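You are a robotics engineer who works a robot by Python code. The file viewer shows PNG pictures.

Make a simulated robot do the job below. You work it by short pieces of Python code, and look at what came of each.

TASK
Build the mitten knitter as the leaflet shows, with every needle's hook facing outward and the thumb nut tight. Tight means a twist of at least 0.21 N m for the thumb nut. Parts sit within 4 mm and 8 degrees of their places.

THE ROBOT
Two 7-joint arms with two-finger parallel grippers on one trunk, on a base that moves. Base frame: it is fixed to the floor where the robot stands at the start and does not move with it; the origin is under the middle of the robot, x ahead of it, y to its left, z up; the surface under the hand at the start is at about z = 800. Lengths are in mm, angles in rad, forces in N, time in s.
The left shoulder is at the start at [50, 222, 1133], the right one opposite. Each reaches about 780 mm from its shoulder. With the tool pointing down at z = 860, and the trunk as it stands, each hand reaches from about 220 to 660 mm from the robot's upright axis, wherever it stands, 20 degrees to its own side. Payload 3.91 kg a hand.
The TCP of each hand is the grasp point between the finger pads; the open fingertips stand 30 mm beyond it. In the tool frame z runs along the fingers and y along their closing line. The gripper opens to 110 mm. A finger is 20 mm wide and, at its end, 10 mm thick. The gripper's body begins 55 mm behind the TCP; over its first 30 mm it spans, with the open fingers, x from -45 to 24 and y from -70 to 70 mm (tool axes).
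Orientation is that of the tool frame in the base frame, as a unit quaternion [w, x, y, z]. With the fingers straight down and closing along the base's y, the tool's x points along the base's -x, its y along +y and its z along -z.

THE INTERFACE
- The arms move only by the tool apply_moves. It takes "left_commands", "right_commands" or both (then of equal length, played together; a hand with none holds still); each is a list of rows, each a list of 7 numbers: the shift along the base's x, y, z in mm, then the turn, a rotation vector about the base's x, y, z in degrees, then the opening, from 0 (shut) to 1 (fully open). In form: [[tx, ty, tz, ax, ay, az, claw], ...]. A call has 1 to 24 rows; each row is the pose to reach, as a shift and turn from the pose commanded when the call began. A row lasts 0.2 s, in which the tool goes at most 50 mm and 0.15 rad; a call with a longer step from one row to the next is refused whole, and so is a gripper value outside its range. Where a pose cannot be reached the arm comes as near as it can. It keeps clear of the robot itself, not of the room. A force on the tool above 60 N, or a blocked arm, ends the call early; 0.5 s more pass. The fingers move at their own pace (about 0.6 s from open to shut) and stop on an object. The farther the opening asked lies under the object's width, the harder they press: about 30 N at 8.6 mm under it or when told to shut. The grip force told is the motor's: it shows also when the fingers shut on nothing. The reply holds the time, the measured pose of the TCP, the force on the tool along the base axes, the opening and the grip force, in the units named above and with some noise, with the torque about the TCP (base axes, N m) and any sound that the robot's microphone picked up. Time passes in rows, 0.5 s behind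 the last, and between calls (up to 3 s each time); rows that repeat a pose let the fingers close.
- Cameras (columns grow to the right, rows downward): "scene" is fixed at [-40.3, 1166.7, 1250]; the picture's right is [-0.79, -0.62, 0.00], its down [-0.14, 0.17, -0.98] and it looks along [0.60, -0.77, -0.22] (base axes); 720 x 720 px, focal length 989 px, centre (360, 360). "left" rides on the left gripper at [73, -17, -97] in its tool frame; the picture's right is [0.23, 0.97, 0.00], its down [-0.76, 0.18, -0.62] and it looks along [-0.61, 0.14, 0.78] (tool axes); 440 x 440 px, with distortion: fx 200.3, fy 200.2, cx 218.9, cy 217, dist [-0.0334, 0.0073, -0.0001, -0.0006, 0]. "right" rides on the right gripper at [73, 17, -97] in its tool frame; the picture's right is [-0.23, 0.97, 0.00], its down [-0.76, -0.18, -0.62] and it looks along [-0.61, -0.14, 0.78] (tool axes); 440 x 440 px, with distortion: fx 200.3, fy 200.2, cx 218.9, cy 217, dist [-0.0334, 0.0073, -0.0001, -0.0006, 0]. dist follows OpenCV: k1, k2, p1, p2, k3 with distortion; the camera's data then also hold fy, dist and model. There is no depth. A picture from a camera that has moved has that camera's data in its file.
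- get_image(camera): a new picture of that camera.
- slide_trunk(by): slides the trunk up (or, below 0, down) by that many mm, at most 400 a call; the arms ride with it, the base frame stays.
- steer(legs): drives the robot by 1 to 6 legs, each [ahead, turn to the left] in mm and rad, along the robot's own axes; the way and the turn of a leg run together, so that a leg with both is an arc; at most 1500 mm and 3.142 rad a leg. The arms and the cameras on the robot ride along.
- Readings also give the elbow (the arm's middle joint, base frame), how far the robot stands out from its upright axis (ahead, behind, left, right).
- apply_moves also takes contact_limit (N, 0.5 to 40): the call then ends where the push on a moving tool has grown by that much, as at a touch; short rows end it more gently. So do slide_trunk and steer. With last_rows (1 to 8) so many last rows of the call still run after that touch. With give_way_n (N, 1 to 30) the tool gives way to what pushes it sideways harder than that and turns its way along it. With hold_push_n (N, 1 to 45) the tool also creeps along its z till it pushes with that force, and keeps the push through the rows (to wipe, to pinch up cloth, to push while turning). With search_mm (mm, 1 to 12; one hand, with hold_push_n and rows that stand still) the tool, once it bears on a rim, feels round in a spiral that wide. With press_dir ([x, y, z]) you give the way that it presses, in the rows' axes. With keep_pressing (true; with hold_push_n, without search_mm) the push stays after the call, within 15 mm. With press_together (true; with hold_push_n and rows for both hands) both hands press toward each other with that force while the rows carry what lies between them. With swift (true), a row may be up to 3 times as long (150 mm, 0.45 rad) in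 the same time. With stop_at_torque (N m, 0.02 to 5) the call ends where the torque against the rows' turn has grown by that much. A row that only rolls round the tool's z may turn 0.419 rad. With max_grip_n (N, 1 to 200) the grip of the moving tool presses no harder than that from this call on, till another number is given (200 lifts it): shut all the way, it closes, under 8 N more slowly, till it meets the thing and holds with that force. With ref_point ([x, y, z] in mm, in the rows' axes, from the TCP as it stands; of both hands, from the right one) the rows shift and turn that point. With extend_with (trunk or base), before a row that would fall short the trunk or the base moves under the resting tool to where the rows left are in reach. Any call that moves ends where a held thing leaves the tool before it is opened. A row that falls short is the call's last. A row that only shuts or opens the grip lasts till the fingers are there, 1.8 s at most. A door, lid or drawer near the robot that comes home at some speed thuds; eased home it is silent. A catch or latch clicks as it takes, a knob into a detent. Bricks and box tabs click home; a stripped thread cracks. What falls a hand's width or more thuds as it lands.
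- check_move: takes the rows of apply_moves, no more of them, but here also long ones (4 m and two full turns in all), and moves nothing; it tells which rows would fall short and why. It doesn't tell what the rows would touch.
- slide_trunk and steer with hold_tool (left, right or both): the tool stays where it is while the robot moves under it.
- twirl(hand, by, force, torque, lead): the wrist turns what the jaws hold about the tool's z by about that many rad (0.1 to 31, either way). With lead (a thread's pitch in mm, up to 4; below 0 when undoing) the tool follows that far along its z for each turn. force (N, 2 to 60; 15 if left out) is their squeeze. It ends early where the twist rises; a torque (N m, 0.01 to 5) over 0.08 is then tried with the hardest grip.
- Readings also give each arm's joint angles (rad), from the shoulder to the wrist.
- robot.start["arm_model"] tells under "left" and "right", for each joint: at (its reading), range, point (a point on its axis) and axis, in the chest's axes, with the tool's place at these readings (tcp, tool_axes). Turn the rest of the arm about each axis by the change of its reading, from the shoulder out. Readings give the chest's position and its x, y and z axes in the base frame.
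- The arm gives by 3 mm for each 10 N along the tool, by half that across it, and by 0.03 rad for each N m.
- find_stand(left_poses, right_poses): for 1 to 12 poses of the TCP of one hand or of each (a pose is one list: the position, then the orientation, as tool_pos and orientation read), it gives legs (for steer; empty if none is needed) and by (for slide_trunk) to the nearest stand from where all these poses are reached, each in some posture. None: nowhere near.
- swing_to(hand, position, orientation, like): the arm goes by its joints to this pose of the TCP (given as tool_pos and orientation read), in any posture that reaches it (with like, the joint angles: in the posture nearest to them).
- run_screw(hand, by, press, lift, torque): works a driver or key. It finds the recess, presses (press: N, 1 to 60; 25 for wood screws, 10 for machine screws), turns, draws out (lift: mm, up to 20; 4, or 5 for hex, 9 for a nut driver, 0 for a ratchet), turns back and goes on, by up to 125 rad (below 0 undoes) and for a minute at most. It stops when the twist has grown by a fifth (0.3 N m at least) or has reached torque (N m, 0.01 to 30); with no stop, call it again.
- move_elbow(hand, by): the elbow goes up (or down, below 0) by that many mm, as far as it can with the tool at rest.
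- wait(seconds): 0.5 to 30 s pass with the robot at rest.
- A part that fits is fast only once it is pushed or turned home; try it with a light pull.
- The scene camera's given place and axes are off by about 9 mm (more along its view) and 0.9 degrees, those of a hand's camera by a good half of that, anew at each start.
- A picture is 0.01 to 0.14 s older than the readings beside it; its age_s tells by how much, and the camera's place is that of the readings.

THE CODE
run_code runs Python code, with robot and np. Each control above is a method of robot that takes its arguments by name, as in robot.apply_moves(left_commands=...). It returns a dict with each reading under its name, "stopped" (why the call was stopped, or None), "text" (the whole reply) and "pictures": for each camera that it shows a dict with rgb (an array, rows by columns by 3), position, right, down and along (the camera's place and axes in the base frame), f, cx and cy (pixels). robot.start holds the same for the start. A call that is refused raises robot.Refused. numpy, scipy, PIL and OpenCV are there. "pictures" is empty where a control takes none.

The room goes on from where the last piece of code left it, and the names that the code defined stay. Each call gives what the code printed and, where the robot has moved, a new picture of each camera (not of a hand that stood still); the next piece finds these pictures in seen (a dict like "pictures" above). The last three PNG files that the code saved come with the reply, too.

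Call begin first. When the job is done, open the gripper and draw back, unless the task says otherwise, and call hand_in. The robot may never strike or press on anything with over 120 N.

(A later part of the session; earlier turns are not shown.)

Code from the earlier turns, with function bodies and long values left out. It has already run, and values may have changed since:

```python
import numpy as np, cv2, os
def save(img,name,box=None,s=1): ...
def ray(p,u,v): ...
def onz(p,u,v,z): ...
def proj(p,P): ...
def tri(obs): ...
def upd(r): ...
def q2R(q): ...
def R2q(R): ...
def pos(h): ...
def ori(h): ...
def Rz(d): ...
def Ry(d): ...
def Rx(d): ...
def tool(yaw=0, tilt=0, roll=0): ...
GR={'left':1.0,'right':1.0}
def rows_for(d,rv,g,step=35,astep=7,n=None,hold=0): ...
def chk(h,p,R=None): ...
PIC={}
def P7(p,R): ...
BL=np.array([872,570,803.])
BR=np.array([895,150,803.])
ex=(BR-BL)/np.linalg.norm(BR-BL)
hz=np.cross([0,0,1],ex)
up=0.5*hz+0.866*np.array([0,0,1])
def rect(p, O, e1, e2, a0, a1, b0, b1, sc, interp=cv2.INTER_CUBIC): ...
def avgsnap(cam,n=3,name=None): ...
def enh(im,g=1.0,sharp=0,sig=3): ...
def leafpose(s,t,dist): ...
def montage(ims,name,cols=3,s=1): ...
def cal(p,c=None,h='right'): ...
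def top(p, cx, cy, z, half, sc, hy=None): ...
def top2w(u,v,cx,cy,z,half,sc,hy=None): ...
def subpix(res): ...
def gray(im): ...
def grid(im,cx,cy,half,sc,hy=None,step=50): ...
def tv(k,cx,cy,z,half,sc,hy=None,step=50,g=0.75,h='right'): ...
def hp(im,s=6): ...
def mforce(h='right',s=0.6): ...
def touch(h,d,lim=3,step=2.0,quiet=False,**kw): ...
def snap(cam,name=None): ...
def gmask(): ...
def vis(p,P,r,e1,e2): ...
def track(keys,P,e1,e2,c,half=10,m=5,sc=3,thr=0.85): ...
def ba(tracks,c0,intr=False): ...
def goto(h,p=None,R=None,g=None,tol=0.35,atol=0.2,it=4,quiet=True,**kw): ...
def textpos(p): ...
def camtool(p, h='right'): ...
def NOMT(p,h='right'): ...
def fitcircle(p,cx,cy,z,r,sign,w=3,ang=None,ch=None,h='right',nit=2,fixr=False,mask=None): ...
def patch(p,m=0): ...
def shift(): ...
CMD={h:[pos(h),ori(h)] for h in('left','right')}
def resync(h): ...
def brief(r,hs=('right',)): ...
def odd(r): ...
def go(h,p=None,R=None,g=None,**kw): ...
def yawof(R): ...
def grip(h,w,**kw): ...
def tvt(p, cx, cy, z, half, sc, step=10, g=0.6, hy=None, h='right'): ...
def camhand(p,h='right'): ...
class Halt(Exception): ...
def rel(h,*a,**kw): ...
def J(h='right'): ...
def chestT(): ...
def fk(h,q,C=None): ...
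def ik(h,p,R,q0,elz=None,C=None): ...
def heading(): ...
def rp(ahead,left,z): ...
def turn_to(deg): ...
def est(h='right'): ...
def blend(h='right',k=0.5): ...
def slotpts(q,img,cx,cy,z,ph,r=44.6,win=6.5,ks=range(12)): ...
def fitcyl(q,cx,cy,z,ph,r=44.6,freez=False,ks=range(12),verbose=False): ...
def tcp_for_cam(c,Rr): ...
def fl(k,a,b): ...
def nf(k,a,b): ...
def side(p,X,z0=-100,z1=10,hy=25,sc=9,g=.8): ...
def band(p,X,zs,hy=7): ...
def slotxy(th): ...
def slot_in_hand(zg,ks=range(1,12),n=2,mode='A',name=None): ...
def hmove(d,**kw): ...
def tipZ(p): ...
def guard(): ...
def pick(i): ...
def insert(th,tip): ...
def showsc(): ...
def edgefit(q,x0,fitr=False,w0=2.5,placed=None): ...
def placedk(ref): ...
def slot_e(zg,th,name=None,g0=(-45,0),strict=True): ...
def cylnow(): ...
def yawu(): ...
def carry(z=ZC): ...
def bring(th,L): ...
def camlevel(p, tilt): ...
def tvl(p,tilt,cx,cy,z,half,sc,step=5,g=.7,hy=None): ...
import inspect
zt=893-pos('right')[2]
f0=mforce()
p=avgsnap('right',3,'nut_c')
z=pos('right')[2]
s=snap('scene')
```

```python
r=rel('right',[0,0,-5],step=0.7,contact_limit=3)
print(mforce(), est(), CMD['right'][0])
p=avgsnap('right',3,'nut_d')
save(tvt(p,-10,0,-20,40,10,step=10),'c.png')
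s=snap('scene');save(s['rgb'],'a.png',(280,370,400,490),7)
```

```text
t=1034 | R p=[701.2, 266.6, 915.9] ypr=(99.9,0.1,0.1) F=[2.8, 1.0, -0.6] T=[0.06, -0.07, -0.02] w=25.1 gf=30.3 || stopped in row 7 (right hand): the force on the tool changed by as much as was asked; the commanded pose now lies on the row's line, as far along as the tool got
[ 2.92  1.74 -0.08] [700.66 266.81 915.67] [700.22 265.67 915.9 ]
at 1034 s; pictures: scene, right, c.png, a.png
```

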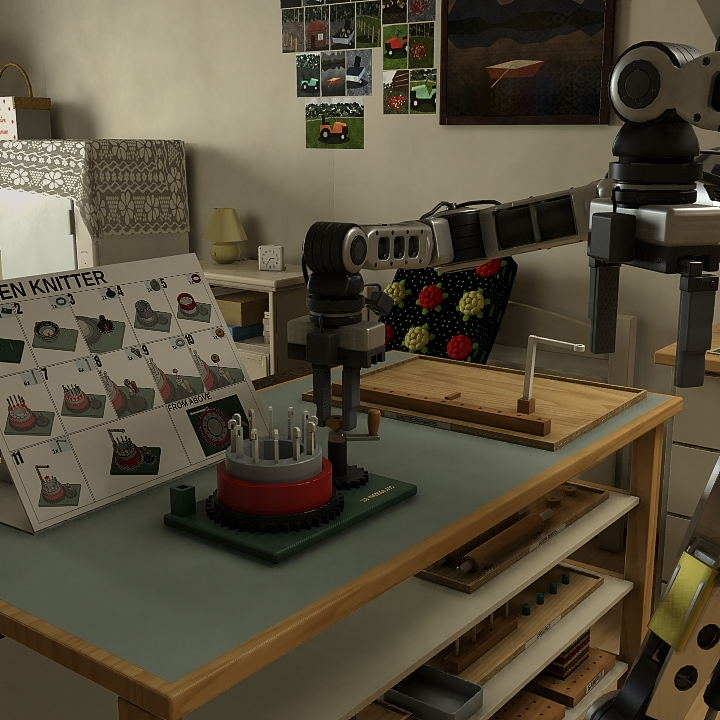

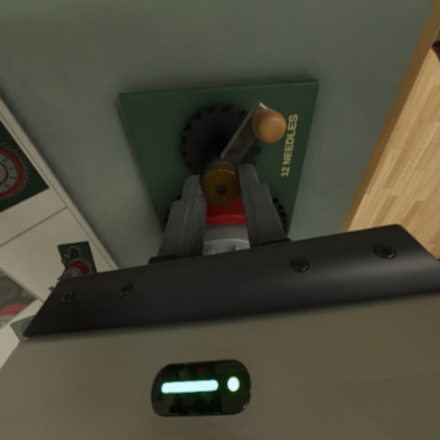

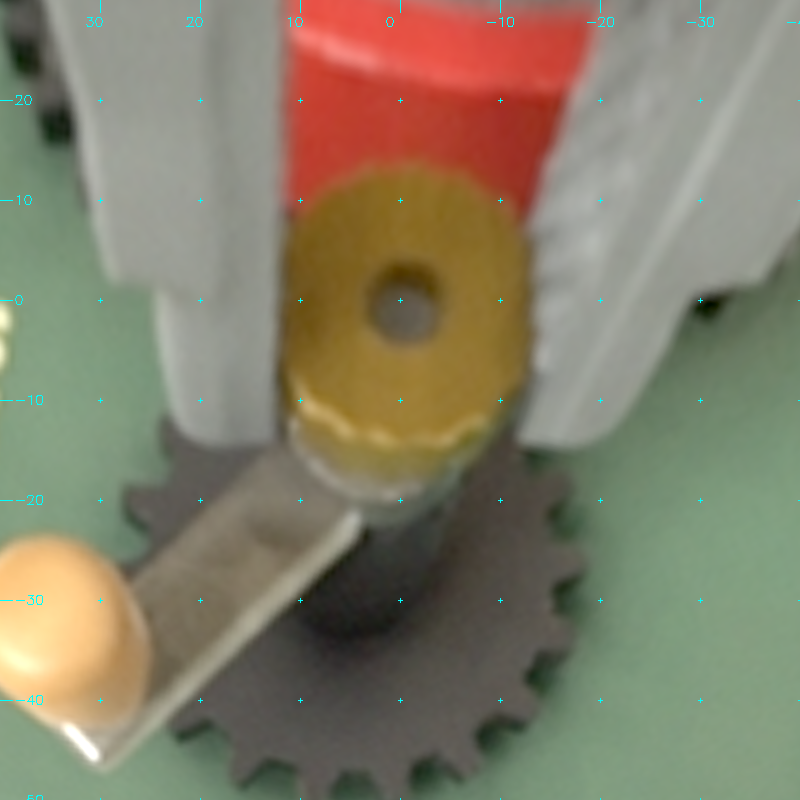

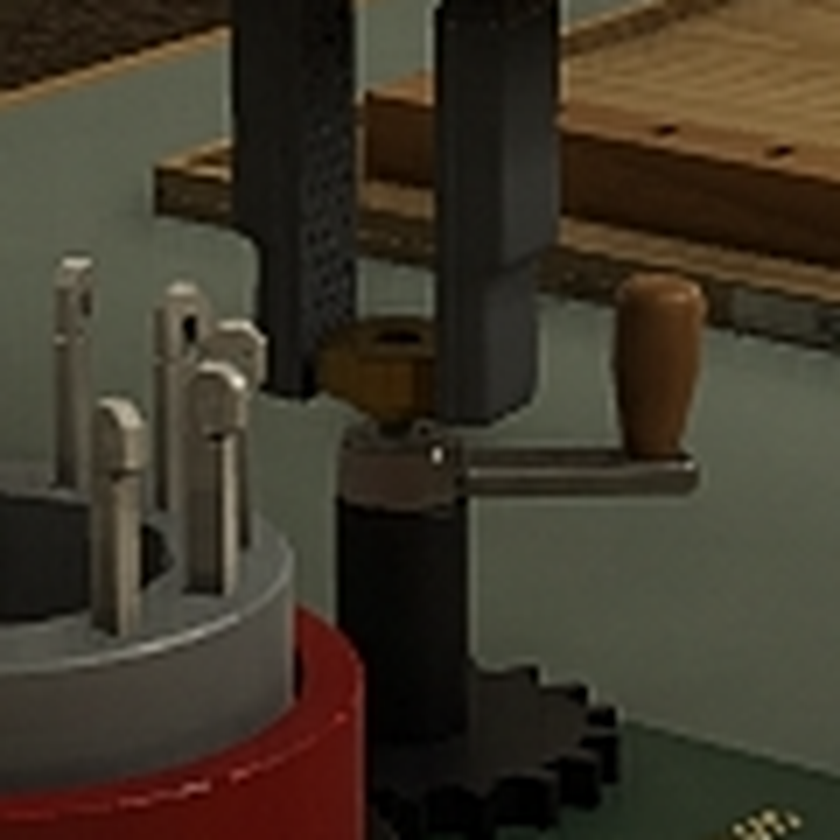

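```python
r=rel('right',[0.6,0.35,0],hold=2)
print(mforce())
r=rel('right',[0,0,-3.5],step=0.5,contact_limit=3)
print(mforce(), est(), CMD['right'][0])
p=avgsnap('right',3,'nut_d')
save(tvt(p,-10,0,-20,40,10,step=10),'c.png')
s=snap('scene');save(s['rgb'],'a.png',(280,370,400,490),7)
```

```text
t=1035 | R p=[701.2, 266.6, 915.9] ypr=(100.0,0.1,0.1) F=[3.39, 1.55, -0.23] T=[0.07, -0.06, 0.0] w=25.1 gf=30.0
[ 3.02  1.85 -0.31]
t=1037 | R p=[701.3, 266.6, 915.9] ypr=(100.0,0.0,0.2) F=[0.0, -0.7, 1.0] T=[0.08, -0.04, -0.02] w=25.1 gf=30.3 || stopped in row 6 (right hand): the force on the tool changed by as much as was asked; the commanded pose now lies on the row's line, as far along as the tool got
[-1.48 -1.33  0.29] [700.85 266.43 915.72] [700.82 266.02 915.9 ]
at 1038 s; pictures: scene, c.png, a.png
```

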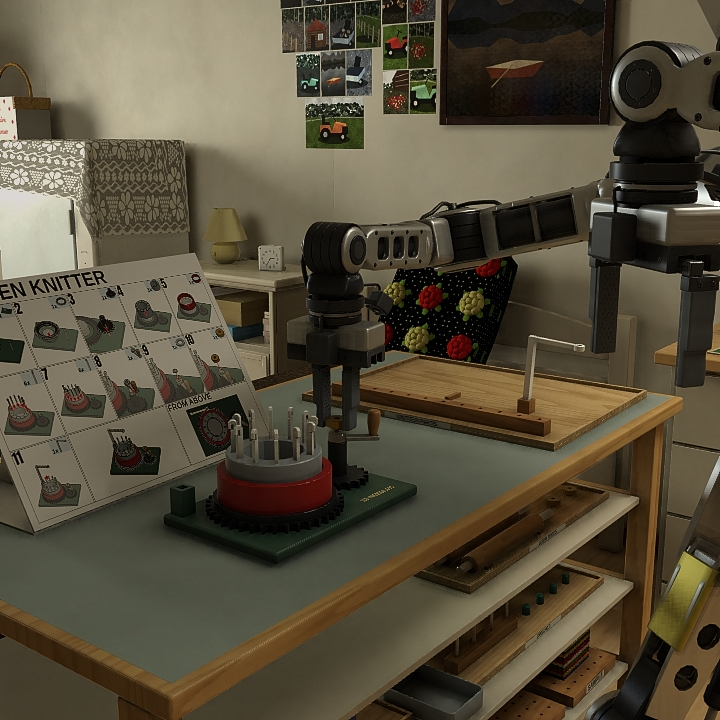

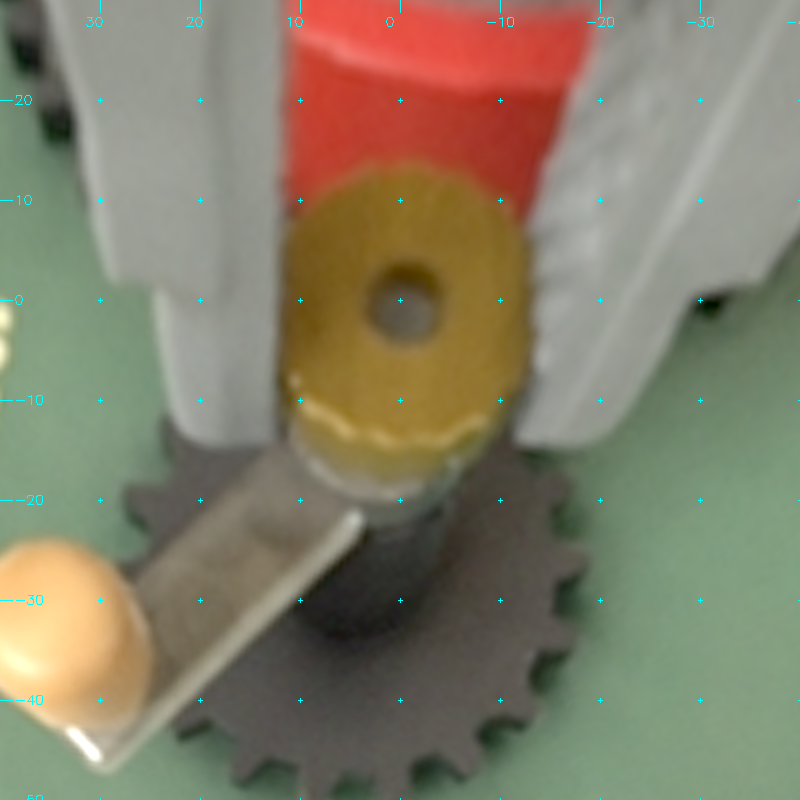

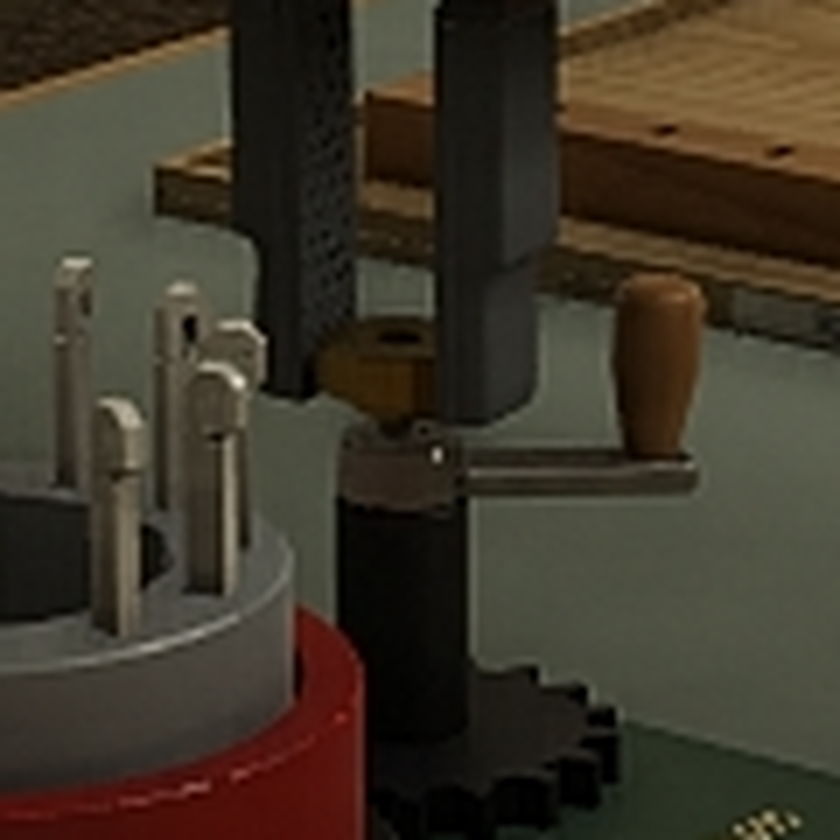

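```python
r=upd(robot.apply_moves(right_commands=[[0,0,0,0,0,0,0]]*6,hold_push_n=5))
brief(r);print(est(), mforce())
```

```text
t=1039 | R p=[701.3, 266.6, 915.9] ypr=(100.0,0.1,0.2) F=[-1.69, -2.79, 4.03] T=[-0.02, 0.06, -0.02] w=25.1 gf=29.7
[700.85 266.44 915.74] [-2.09 -2.75  4.04]
at 1040 s; pictures: scene
```

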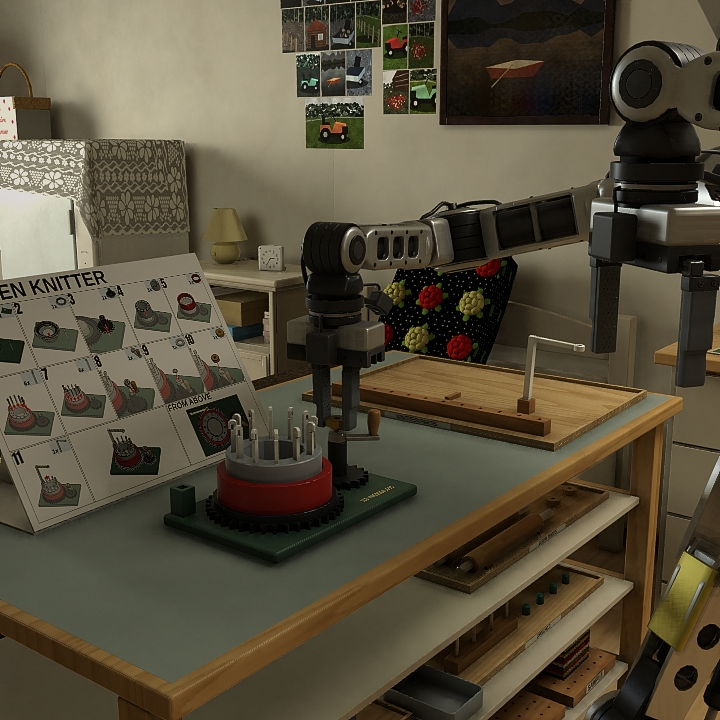

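```python
r=upd(robot.twirl(hand='right',by=6.3,force=15,lead=1.25))
print(r['text'])
resync('right');print(est())
p=avgsnap('right',3,'nut_e')
save(tvt(p,-10,0,-20,40,10,step=10),'c.png')
s=snap('scene');save(s['rgb'],'a.png',(280,370,400,490),7)
```

```text
time_s: 1064.5
left_tool_pos: [256.0, 417.2, 1086.0]
left_orientation: [0.001, -0.47, 0.883, -0.002]
left_wrist_force: [-0.8, -0.6, 0.4]
left_mean force: [-0.03, 0.01, -0.1]
left_torque: [-0.02, 0.01, 0.02]
left_gripper_width: 110.0
left_gripper_force: 0.0
left_joint angles: [2.002, 0.935, -1.672, 2.046, -1.227, 1.672, -2.026]
left_elbow: [-30.4, 440.9, 1239.8]
right_tool_pos: [700.0, 265.4, 913.1]
right_orientation: [-0.002, 0.763, -0.647, -0.003]
right_wrist_force: [0.1, 0.2, -0.4]
right_mean force: [0.13, -0.09, -0.1]
right_torque: [0.06, 0.03, 0.03]
right_gripper_width: 39.5
right_gripper_force: 0.0
right_joint angles: [1.059, 0.759, -1.005, 1.566, 1.201, -1.747, -0.087]
right_elbow: [702.5, -20.2, 1058.3]
trunk travel left (down, up): [-402.0, 80.0]
robot x, y, heading: [218.6, 0.3, 0.977]
stands out: [545.0, 293.0, 511.0, 488.0]
chest position: [218.4, 0.3, 1162.0]
chest axes: [[0.5585, 0.8295, 0.0], [-0.8295, 0.5585, 0.0], [0.0, 0.0, 1.0]]
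fingers rolled: 6.301
strokes: 4
[700.83 265.21 913.41]
at 1065 s; pictures: scene, right, c.png, a.png
```

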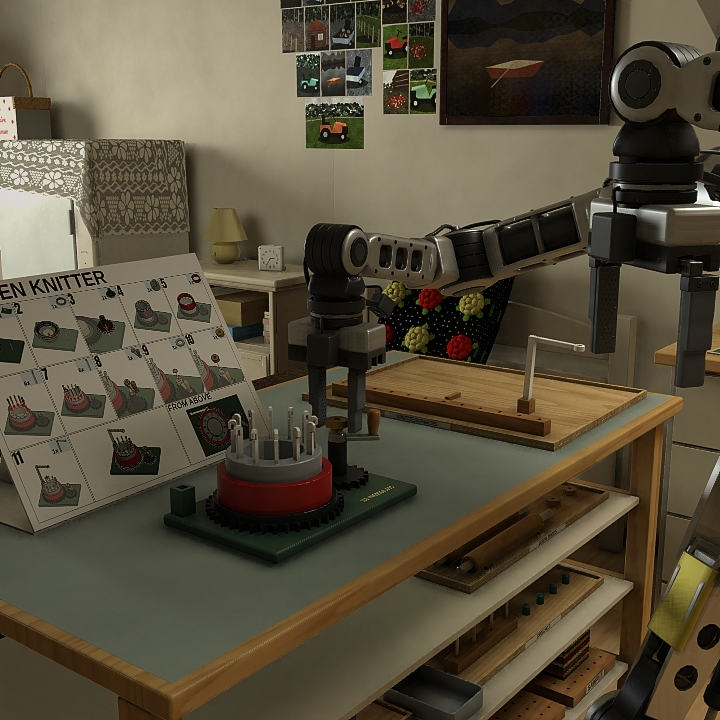

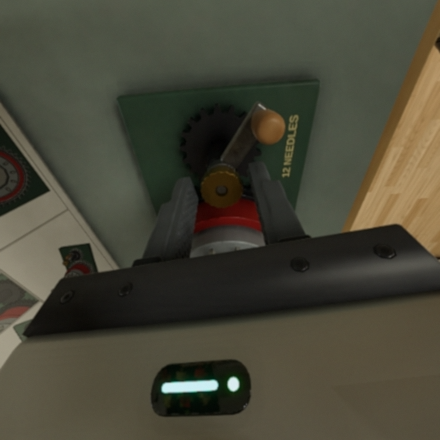

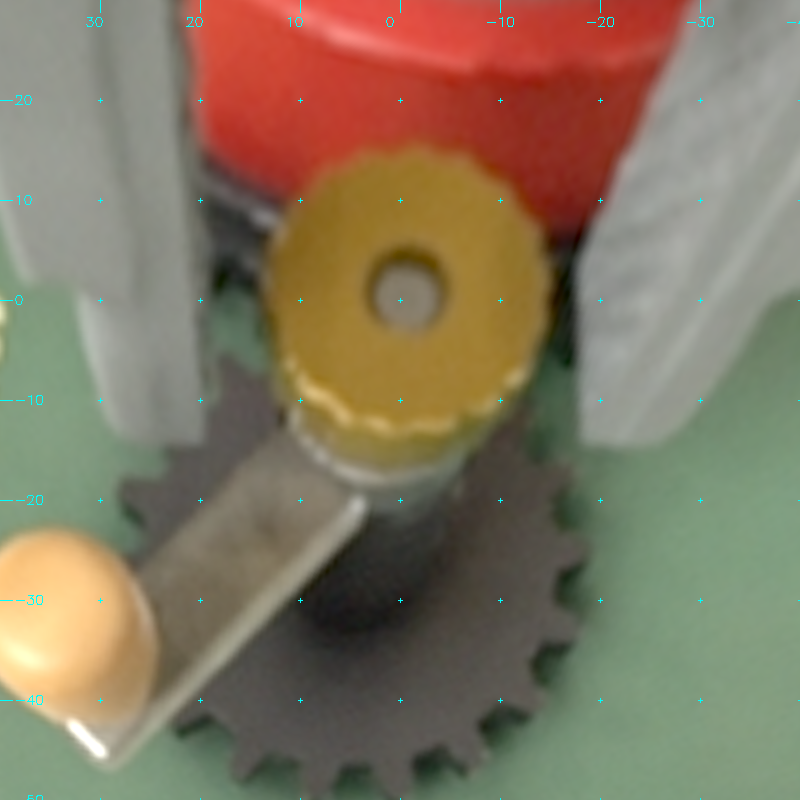

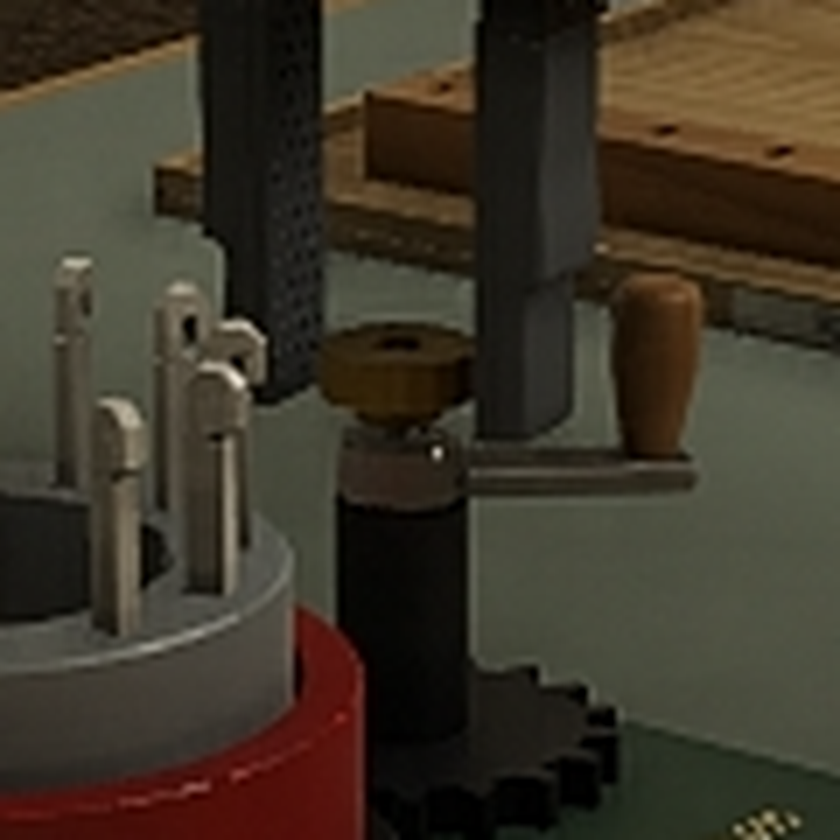

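```python
GR['right']=39.5/110
r=rel('right',[0.3,0.9,1.0],hold=1)
r=upd(robot.twirl(hand='right',by=19,force=15,lead=1.25,torque=0.3))
print('\n'.join(l for l in r['text'].split('\n') if not l.startswith('left')))
resync('right');print(est())
p=avgsnap('right',3,'nut_f')
save(tvt(p,-10,0,-20,40,10,step=10),'c.png')
s=snap('scene');save(s['rgb'],'a.png',(280,370,400,490),7)
```

```text
t=1065 | R p=[701.4, 266.7, 916.2] ypr=(99.4,0.4,0.0) F=[-1.1, -0.4, -0.7] T=[0.02, -0.03, 0.02] w=39.5 gf=0.1
time_s: 1139.8
right_tool_pos: [699.8, 265.7, 910.0]
right_orientation: [-0.002, 0.709, -0.706, -0.004]
right_wrist_force: [0.7, -0.2, 0.4]
right_mean force: [0.05, -0.32, 0.23]
right_torque: [-0.03, -0.03, 0.02]
right_gripper_width: 39.7
right_gripper_force: 0.0
right_joint angles: [0.881, 0.649, -0.721, 1.564, 1.005, -1.892, -0.014]
right_elbow: [681.9, -7.8, 1016.6]
trunk travel left (down, up): [-403.0, 80.0]
robot x, y, heading: [218.6, 0.3, 0.977]
stands out: [540.0, 293.0, 512.0, 466.0]
chest position: [217.4, -0.6, 1162.3]
chest axes: [[0.5585, 0.8295, 0.0], [-0.8295, 0.5585, 0.0], [0.0, 0.0, 1.0]]
fingers rolled: 19.007
strokes: 9
[700.37 265.8  910.76]
at 1140 s; pictures: scene, right, c.png, a.png
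```

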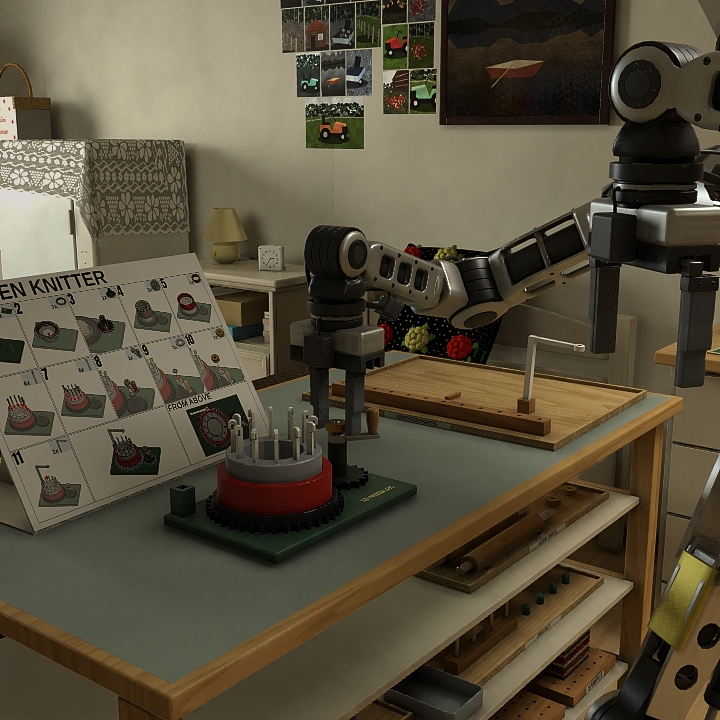

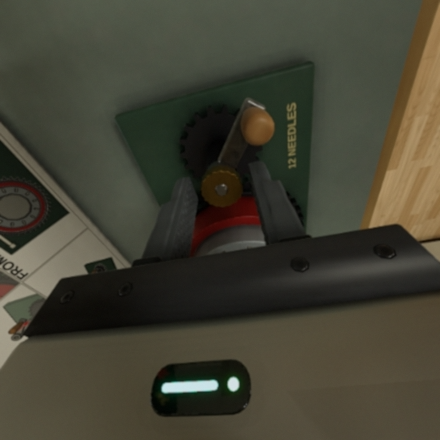

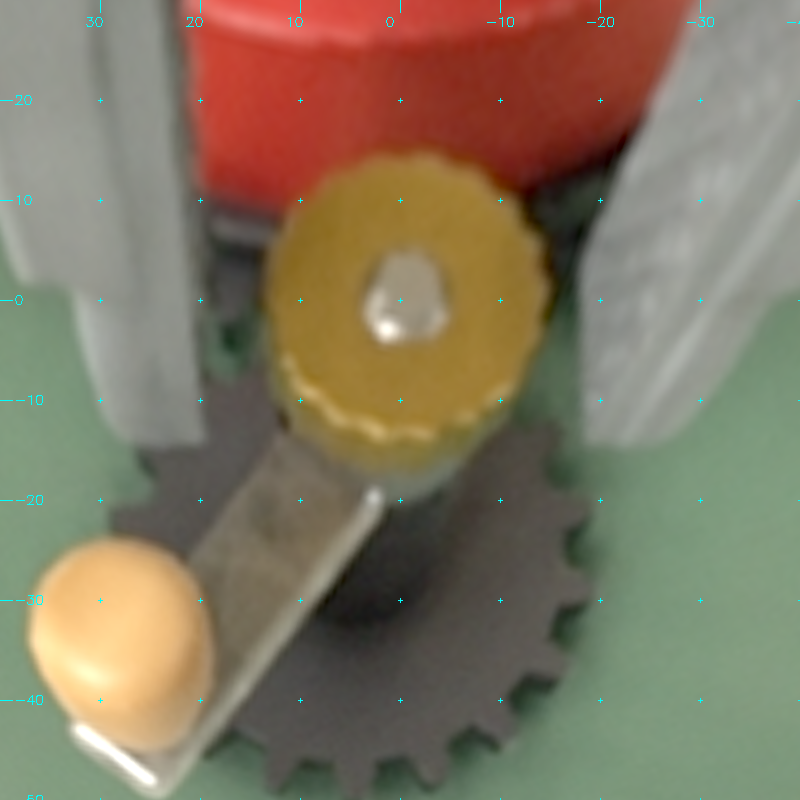

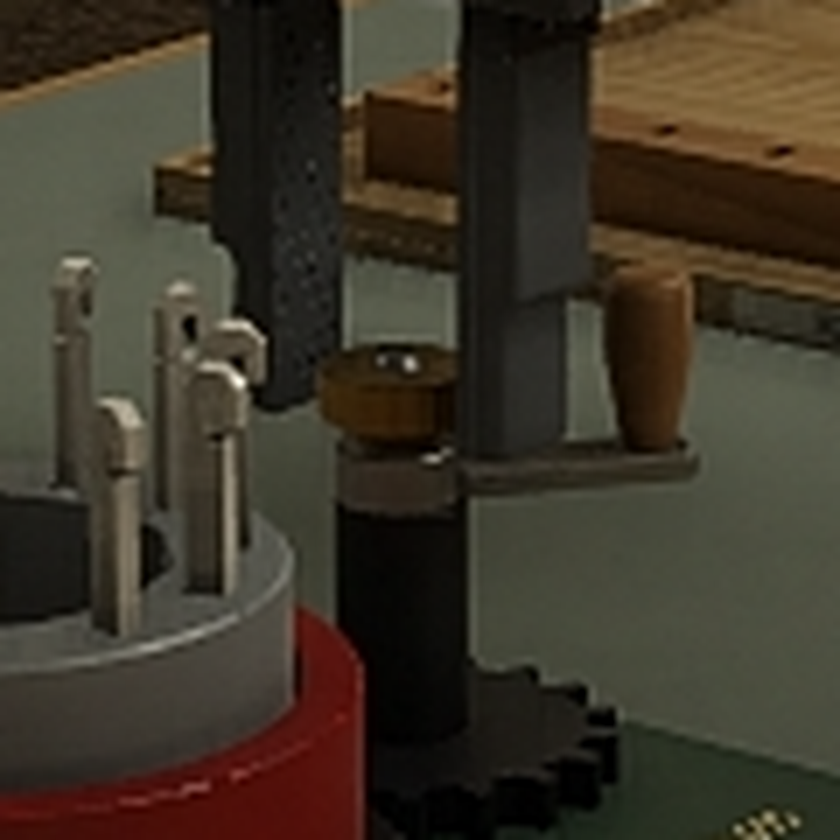

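```python
a=tv('nut_e',690,255,873,50,8,step=10);b=tv('nut_f',690,255,873,50,8,step=10)
montage([a,b],'a.png',cols=2)
s=avgsnap('scene',4,'sc_nut_f');save(enh(s['rgb'],0.6),'b.png',(310,400,390,480),11)
J()
```

```text
q [0.881, 0.649, -0.721, 1.564, 1.005, -1.892, -0.014] elbow [681.9, -7.8, 1016.6] chest [217.4, -0.6, 1162.3]
at 1140 s; pictures: a.png, b.png
```

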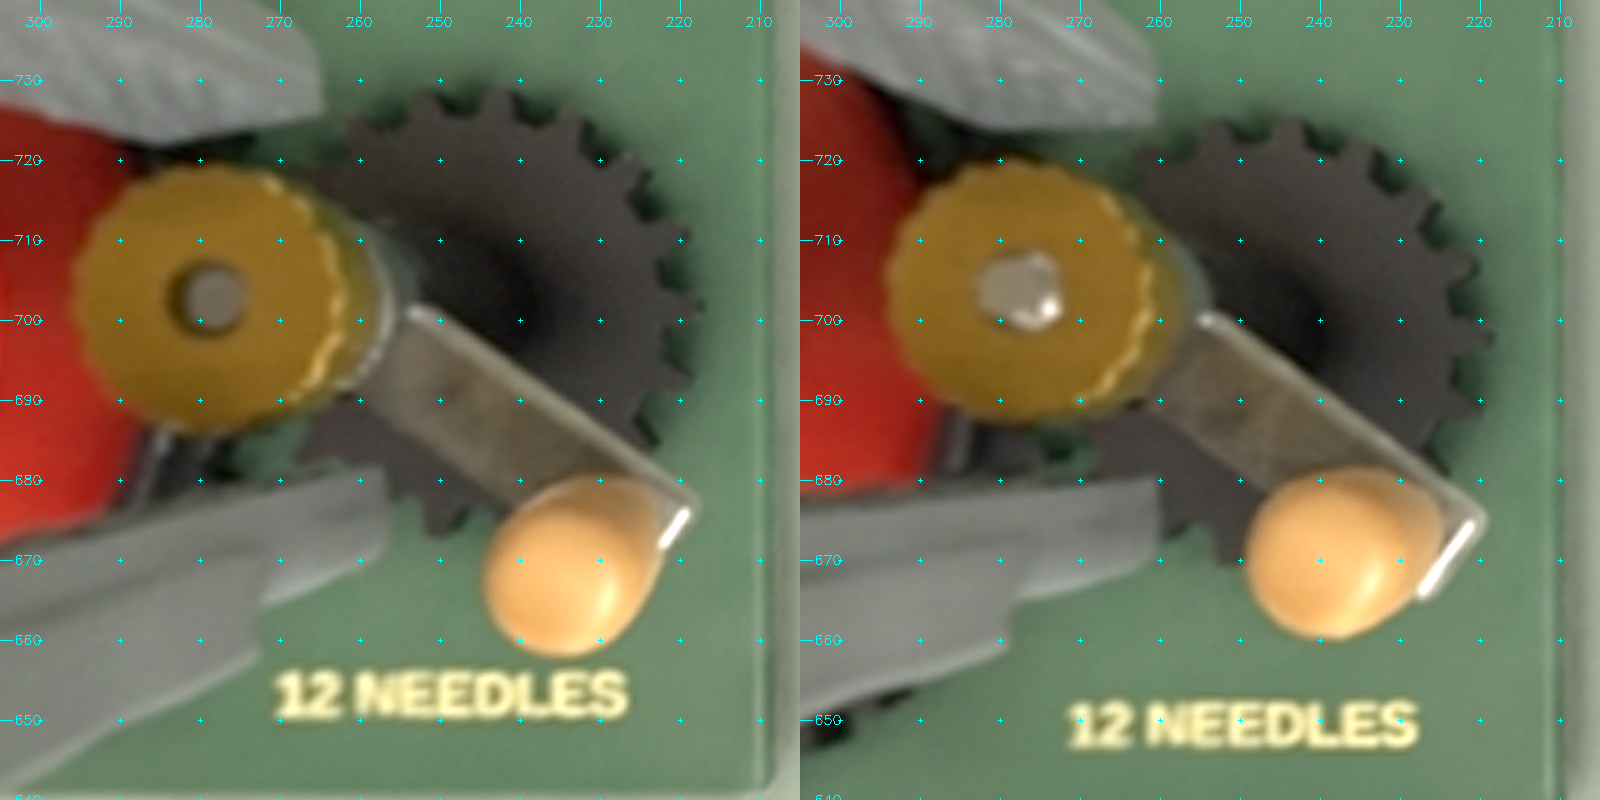

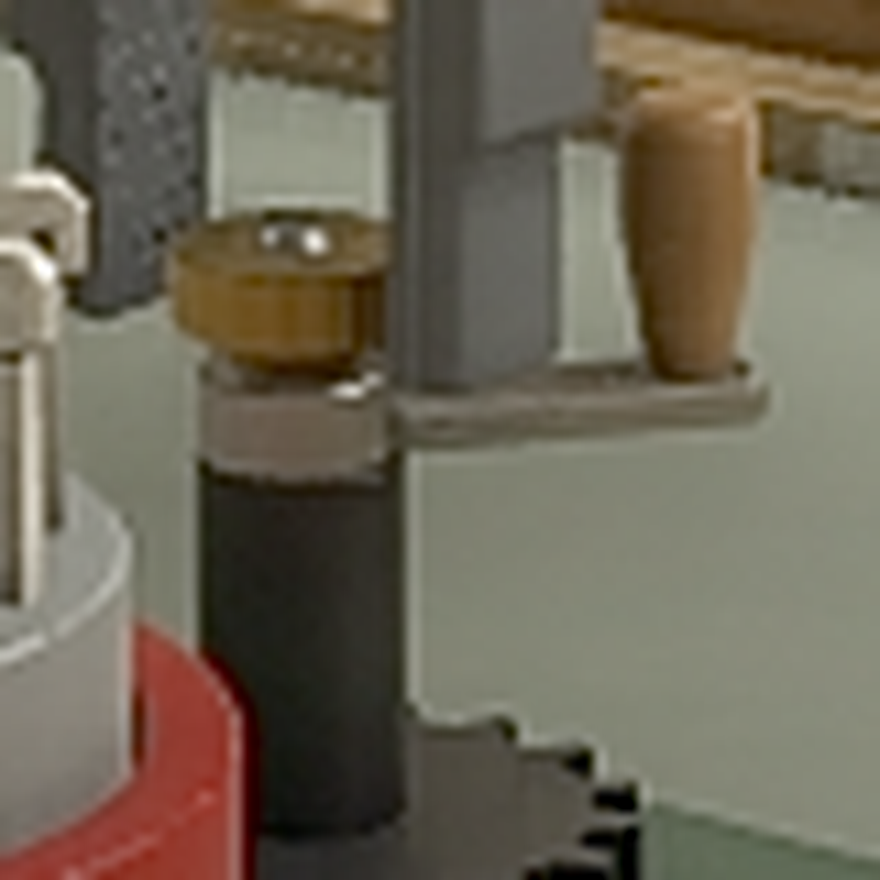

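```python
GR['right']=39.7/110
r=rel('right',[0,0,55],step=15)
r=upd(robot.move_elbow(hand='right',by=90));brief(r);J()
resync('right')
k=np.array([701.25,266.0])+46*np.array([np.cos(np.radians(230.5)),np.sin(np.radians(230.5))])
print(k)
go('right',[k[0],k[1],962],tool(50.5),hold=2);J()
p=avgsnap('right',3,'cr_a')
save(p['rgb'],'a.png',None,2)
save(tv(p,690,255,873,50,9,step=10),'b.png')
print([k for k in PIC.keys()])
```

```text
t=1141 | R p=[700.2, 265.4, 966.6] ypr=(90.2,0.5,0.2) F=[-0.1, 0.2, -0.2] T=[0.03, 0.0, 0.02] w=39.7 gf=0.0
t=1142 | R p=[700.1, 265.4, 966.3] ypr=(90.2,0.5,0.2) F=[-0.4, 0.3, 0.7] T=[0.0, 0.0, -0.01] w=39.7 gf=0.0
q [1.452, 0.845, -1.421, 1.587, 1.494, -1.623, 0.138] elbow [723.2, -23.1, 1137.4] chest [217.8, 0.4, 1162.8]
[671.99 230.51]
t=1144 | R p=[671.1, 229.9, 960.8] ypr=(50.4,-0.2,-0.2) F=[0.2, -0.19, -0.19] T=[0.02, 0.01, 0.01] w=39.7 gf=0.0
q [1.398, 0.941, -1.382, 1.801, 1.484, -1.646, 0.946] elbow [725.0, -53.5, 1132.7] chest [217.8, 0.6, 1162.8]
['R0', 'L0', 'R1', 'L1', 'R2', 'R3', 'L2', 'R4', 'lf1', 'lfa', 'lfb', 'lfc', 'lfd', 'B0', 'B1', 'B2', 'B3', 'B4', 'B5', 'B6', 'B7', 'C0', 'C1', 'C3', 'C4', 'C5', 'C6', 'C7', 'C8', 'C9', 'C10', 'C11', 'T0', 'T1', 'T2', 'T3', 'T4', 'T5', 'T6', 'G0', 'G1', 'G2', 'G3', 'G4', 'G5', 'G6', 'G7', 'G8', 'G9', 'P0', 'P1', 'P2', 'P3', 'P4', 'P5', 'Y0', 'Y1', 'Y2', 'Y3', 'Y4', 'D0', 'D1', 'D2', 'D3', 'D4', 'D5', 'N0', 'N1', 'N2', 'N3', 'N4', 'N5', 'N6', 'I0', 'I1', 'I2', 'I3', 'pk11', 'tip', 'pk10', 'pk9', 'pk8', 'pk6', 'pk5', 'pk4', 'pk3', 'pk2', 'pk1', 'pk0', 'K0', 'K1', 'K2', 'K3', 'K4', 'K5', 'K6', 'K7', 'K8', 'K9', 'K10', 'W0', 'W1', 'W2', 'W3', 'W4', 'W5', 'W6', 'W7', 'U0', 'U1', 'U2', 'U3', 'nut_a', 'nut_b', 'nut_c', 'nut_d', 'nut_e', 'nut_f', 'sc_nut_f', 'cr_a']
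at 1144 s; pictures: scene, right, a.png, b.png
```

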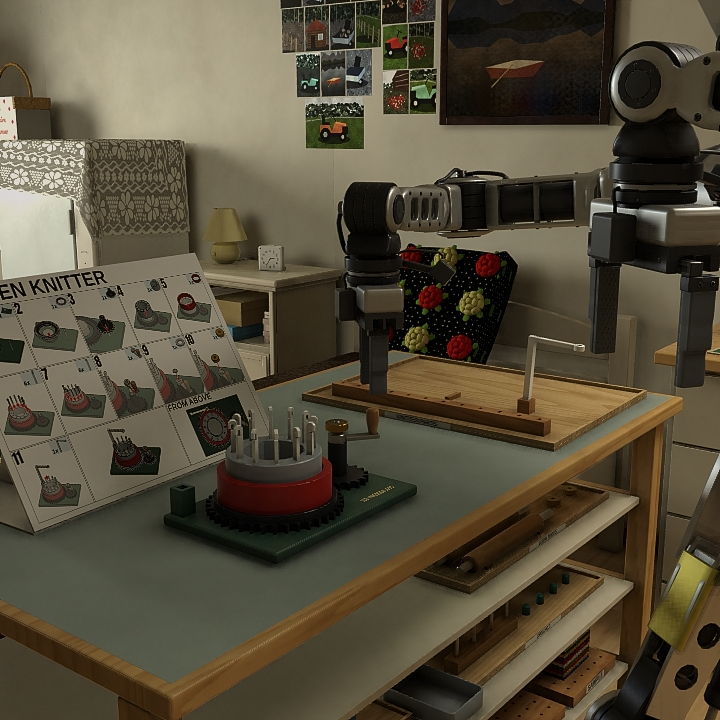

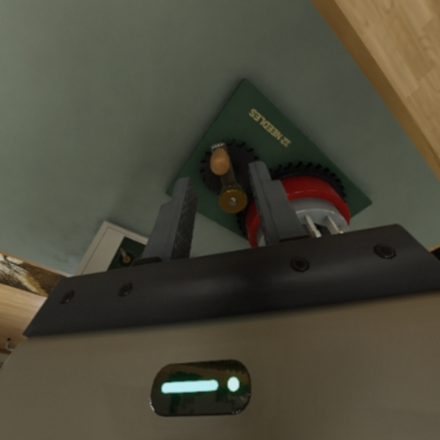

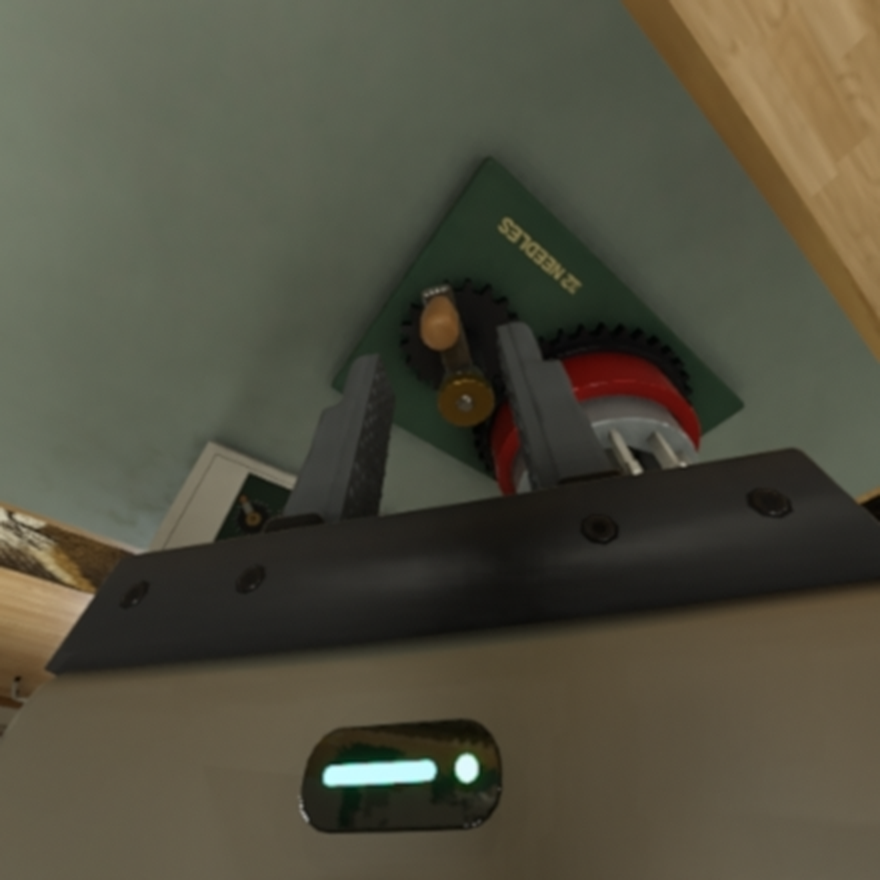

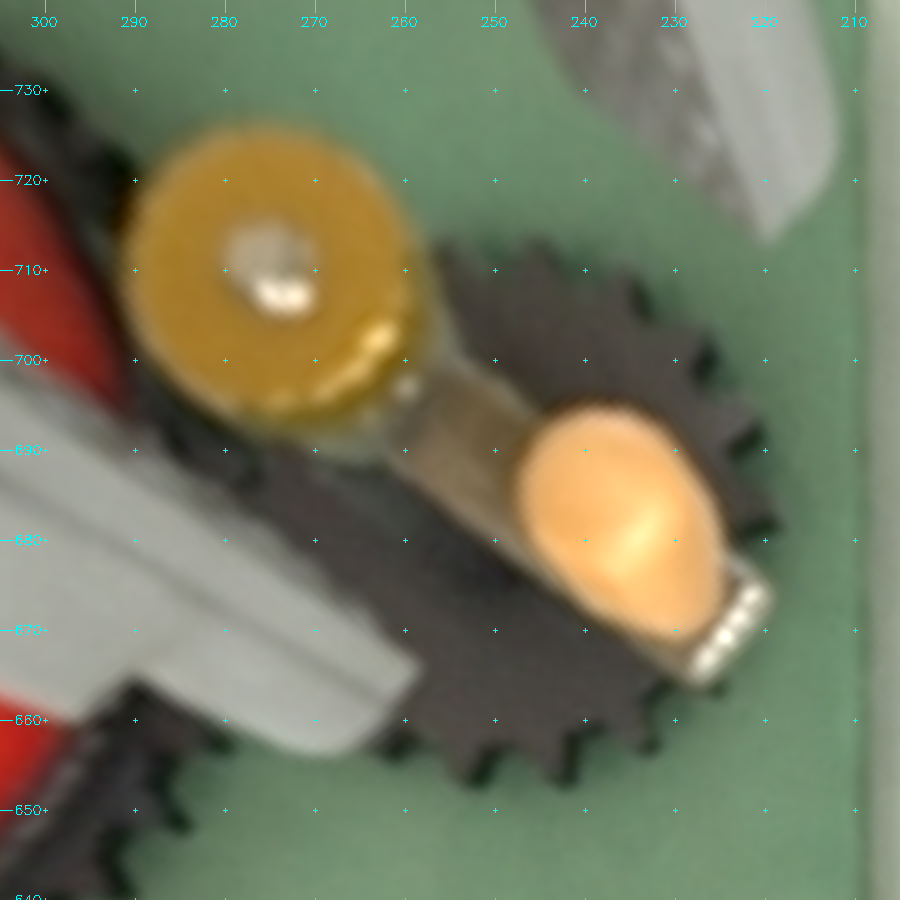

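```python
montage([PIC[k]['rgb'] for k in ['lf1','lfa','lfb','lfc','lfd']],'a.png',cols=3,s=1.2)
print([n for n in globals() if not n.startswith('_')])
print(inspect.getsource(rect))
```

```text
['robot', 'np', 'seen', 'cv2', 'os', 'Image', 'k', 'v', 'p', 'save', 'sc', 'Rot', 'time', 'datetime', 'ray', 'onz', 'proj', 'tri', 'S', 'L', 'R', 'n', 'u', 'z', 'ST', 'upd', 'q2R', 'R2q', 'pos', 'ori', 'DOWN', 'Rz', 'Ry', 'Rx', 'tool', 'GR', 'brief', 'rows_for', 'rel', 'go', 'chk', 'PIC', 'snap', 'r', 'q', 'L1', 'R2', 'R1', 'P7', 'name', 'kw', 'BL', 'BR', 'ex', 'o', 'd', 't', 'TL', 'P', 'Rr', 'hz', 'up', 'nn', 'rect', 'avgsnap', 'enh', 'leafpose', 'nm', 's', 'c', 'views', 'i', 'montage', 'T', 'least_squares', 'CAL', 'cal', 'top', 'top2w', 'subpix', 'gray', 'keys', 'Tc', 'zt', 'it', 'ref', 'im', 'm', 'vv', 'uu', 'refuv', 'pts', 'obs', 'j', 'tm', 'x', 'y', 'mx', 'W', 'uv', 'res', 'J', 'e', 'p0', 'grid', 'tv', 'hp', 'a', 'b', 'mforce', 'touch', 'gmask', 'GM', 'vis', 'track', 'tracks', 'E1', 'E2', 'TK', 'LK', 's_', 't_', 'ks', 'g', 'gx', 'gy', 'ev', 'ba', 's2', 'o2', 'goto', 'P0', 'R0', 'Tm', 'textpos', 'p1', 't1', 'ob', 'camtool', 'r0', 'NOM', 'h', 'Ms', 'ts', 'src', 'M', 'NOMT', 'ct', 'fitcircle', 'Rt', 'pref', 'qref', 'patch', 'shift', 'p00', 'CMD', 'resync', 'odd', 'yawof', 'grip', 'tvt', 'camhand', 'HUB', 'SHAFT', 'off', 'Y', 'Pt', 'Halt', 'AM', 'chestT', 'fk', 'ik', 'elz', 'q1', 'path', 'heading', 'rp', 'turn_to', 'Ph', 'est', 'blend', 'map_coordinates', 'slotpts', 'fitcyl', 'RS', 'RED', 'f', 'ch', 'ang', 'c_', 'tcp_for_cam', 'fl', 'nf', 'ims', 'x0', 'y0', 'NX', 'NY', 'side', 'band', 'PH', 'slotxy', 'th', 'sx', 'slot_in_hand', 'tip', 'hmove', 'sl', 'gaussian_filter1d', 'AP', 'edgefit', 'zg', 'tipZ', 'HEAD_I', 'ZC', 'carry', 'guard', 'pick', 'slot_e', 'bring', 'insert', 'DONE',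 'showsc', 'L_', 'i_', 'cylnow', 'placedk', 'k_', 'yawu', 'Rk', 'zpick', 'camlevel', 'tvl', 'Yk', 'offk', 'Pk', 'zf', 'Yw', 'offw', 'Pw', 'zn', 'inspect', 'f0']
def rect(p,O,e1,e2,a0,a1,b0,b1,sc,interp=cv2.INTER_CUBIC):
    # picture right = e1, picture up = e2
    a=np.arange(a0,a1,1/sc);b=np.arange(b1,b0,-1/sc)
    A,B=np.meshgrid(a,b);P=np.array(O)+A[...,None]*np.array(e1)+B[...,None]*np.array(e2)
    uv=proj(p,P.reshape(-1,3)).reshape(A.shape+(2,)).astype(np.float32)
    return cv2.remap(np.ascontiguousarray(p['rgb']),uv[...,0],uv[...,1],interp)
at 1144 s; pictures: a.png
```

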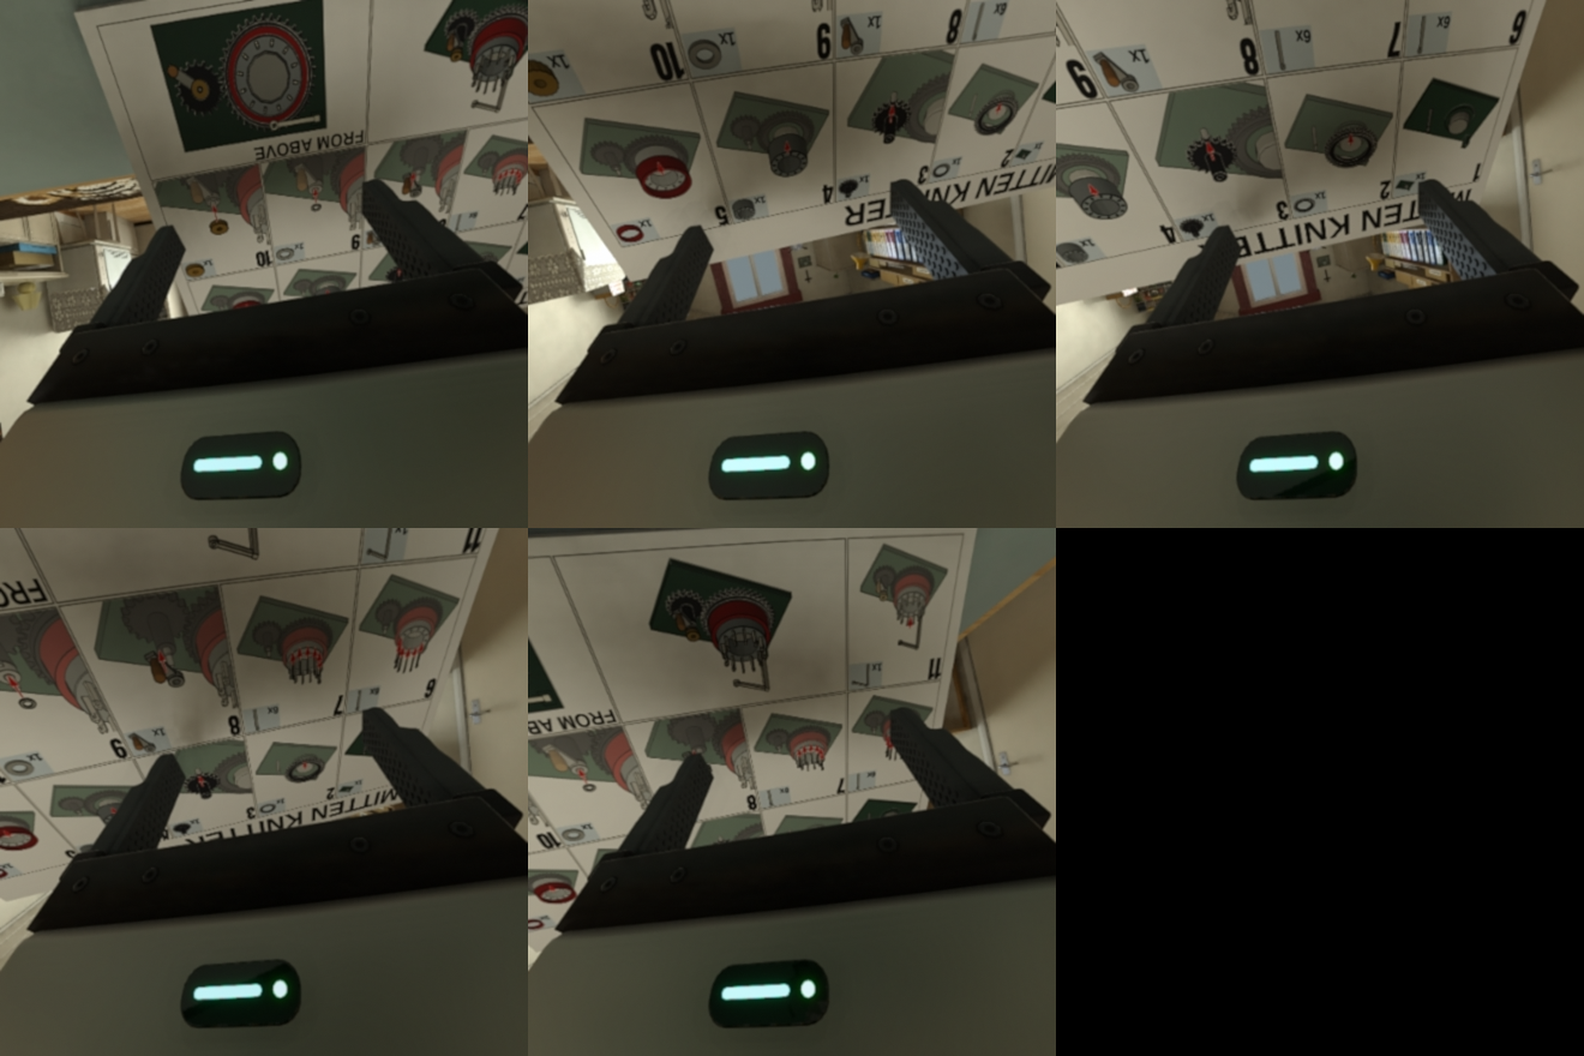

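```python
print(BL,BR,ex,up,hz)
pl=cal(PIC['lf1'])
e1=np.array(BR,float)-np.array(BL,float);Lw=np.linalg.norm(e1);e1/=Lw
print(Lw,e1)
im=rect(pl,BL,e1,up,265,415,0,115,9)
save(enh(im,0.55),'a.png')
```

```text
[872. 570. 803.] [895. 150. 803.] [ 0.05 -1.    0.  ] [0.5  0.03 0.87] [ 1.    0.05 -0.  ]
420.6292904684599 [ 0.05 -1.    0.  ]
at 1144 s; pictures: a.png
```

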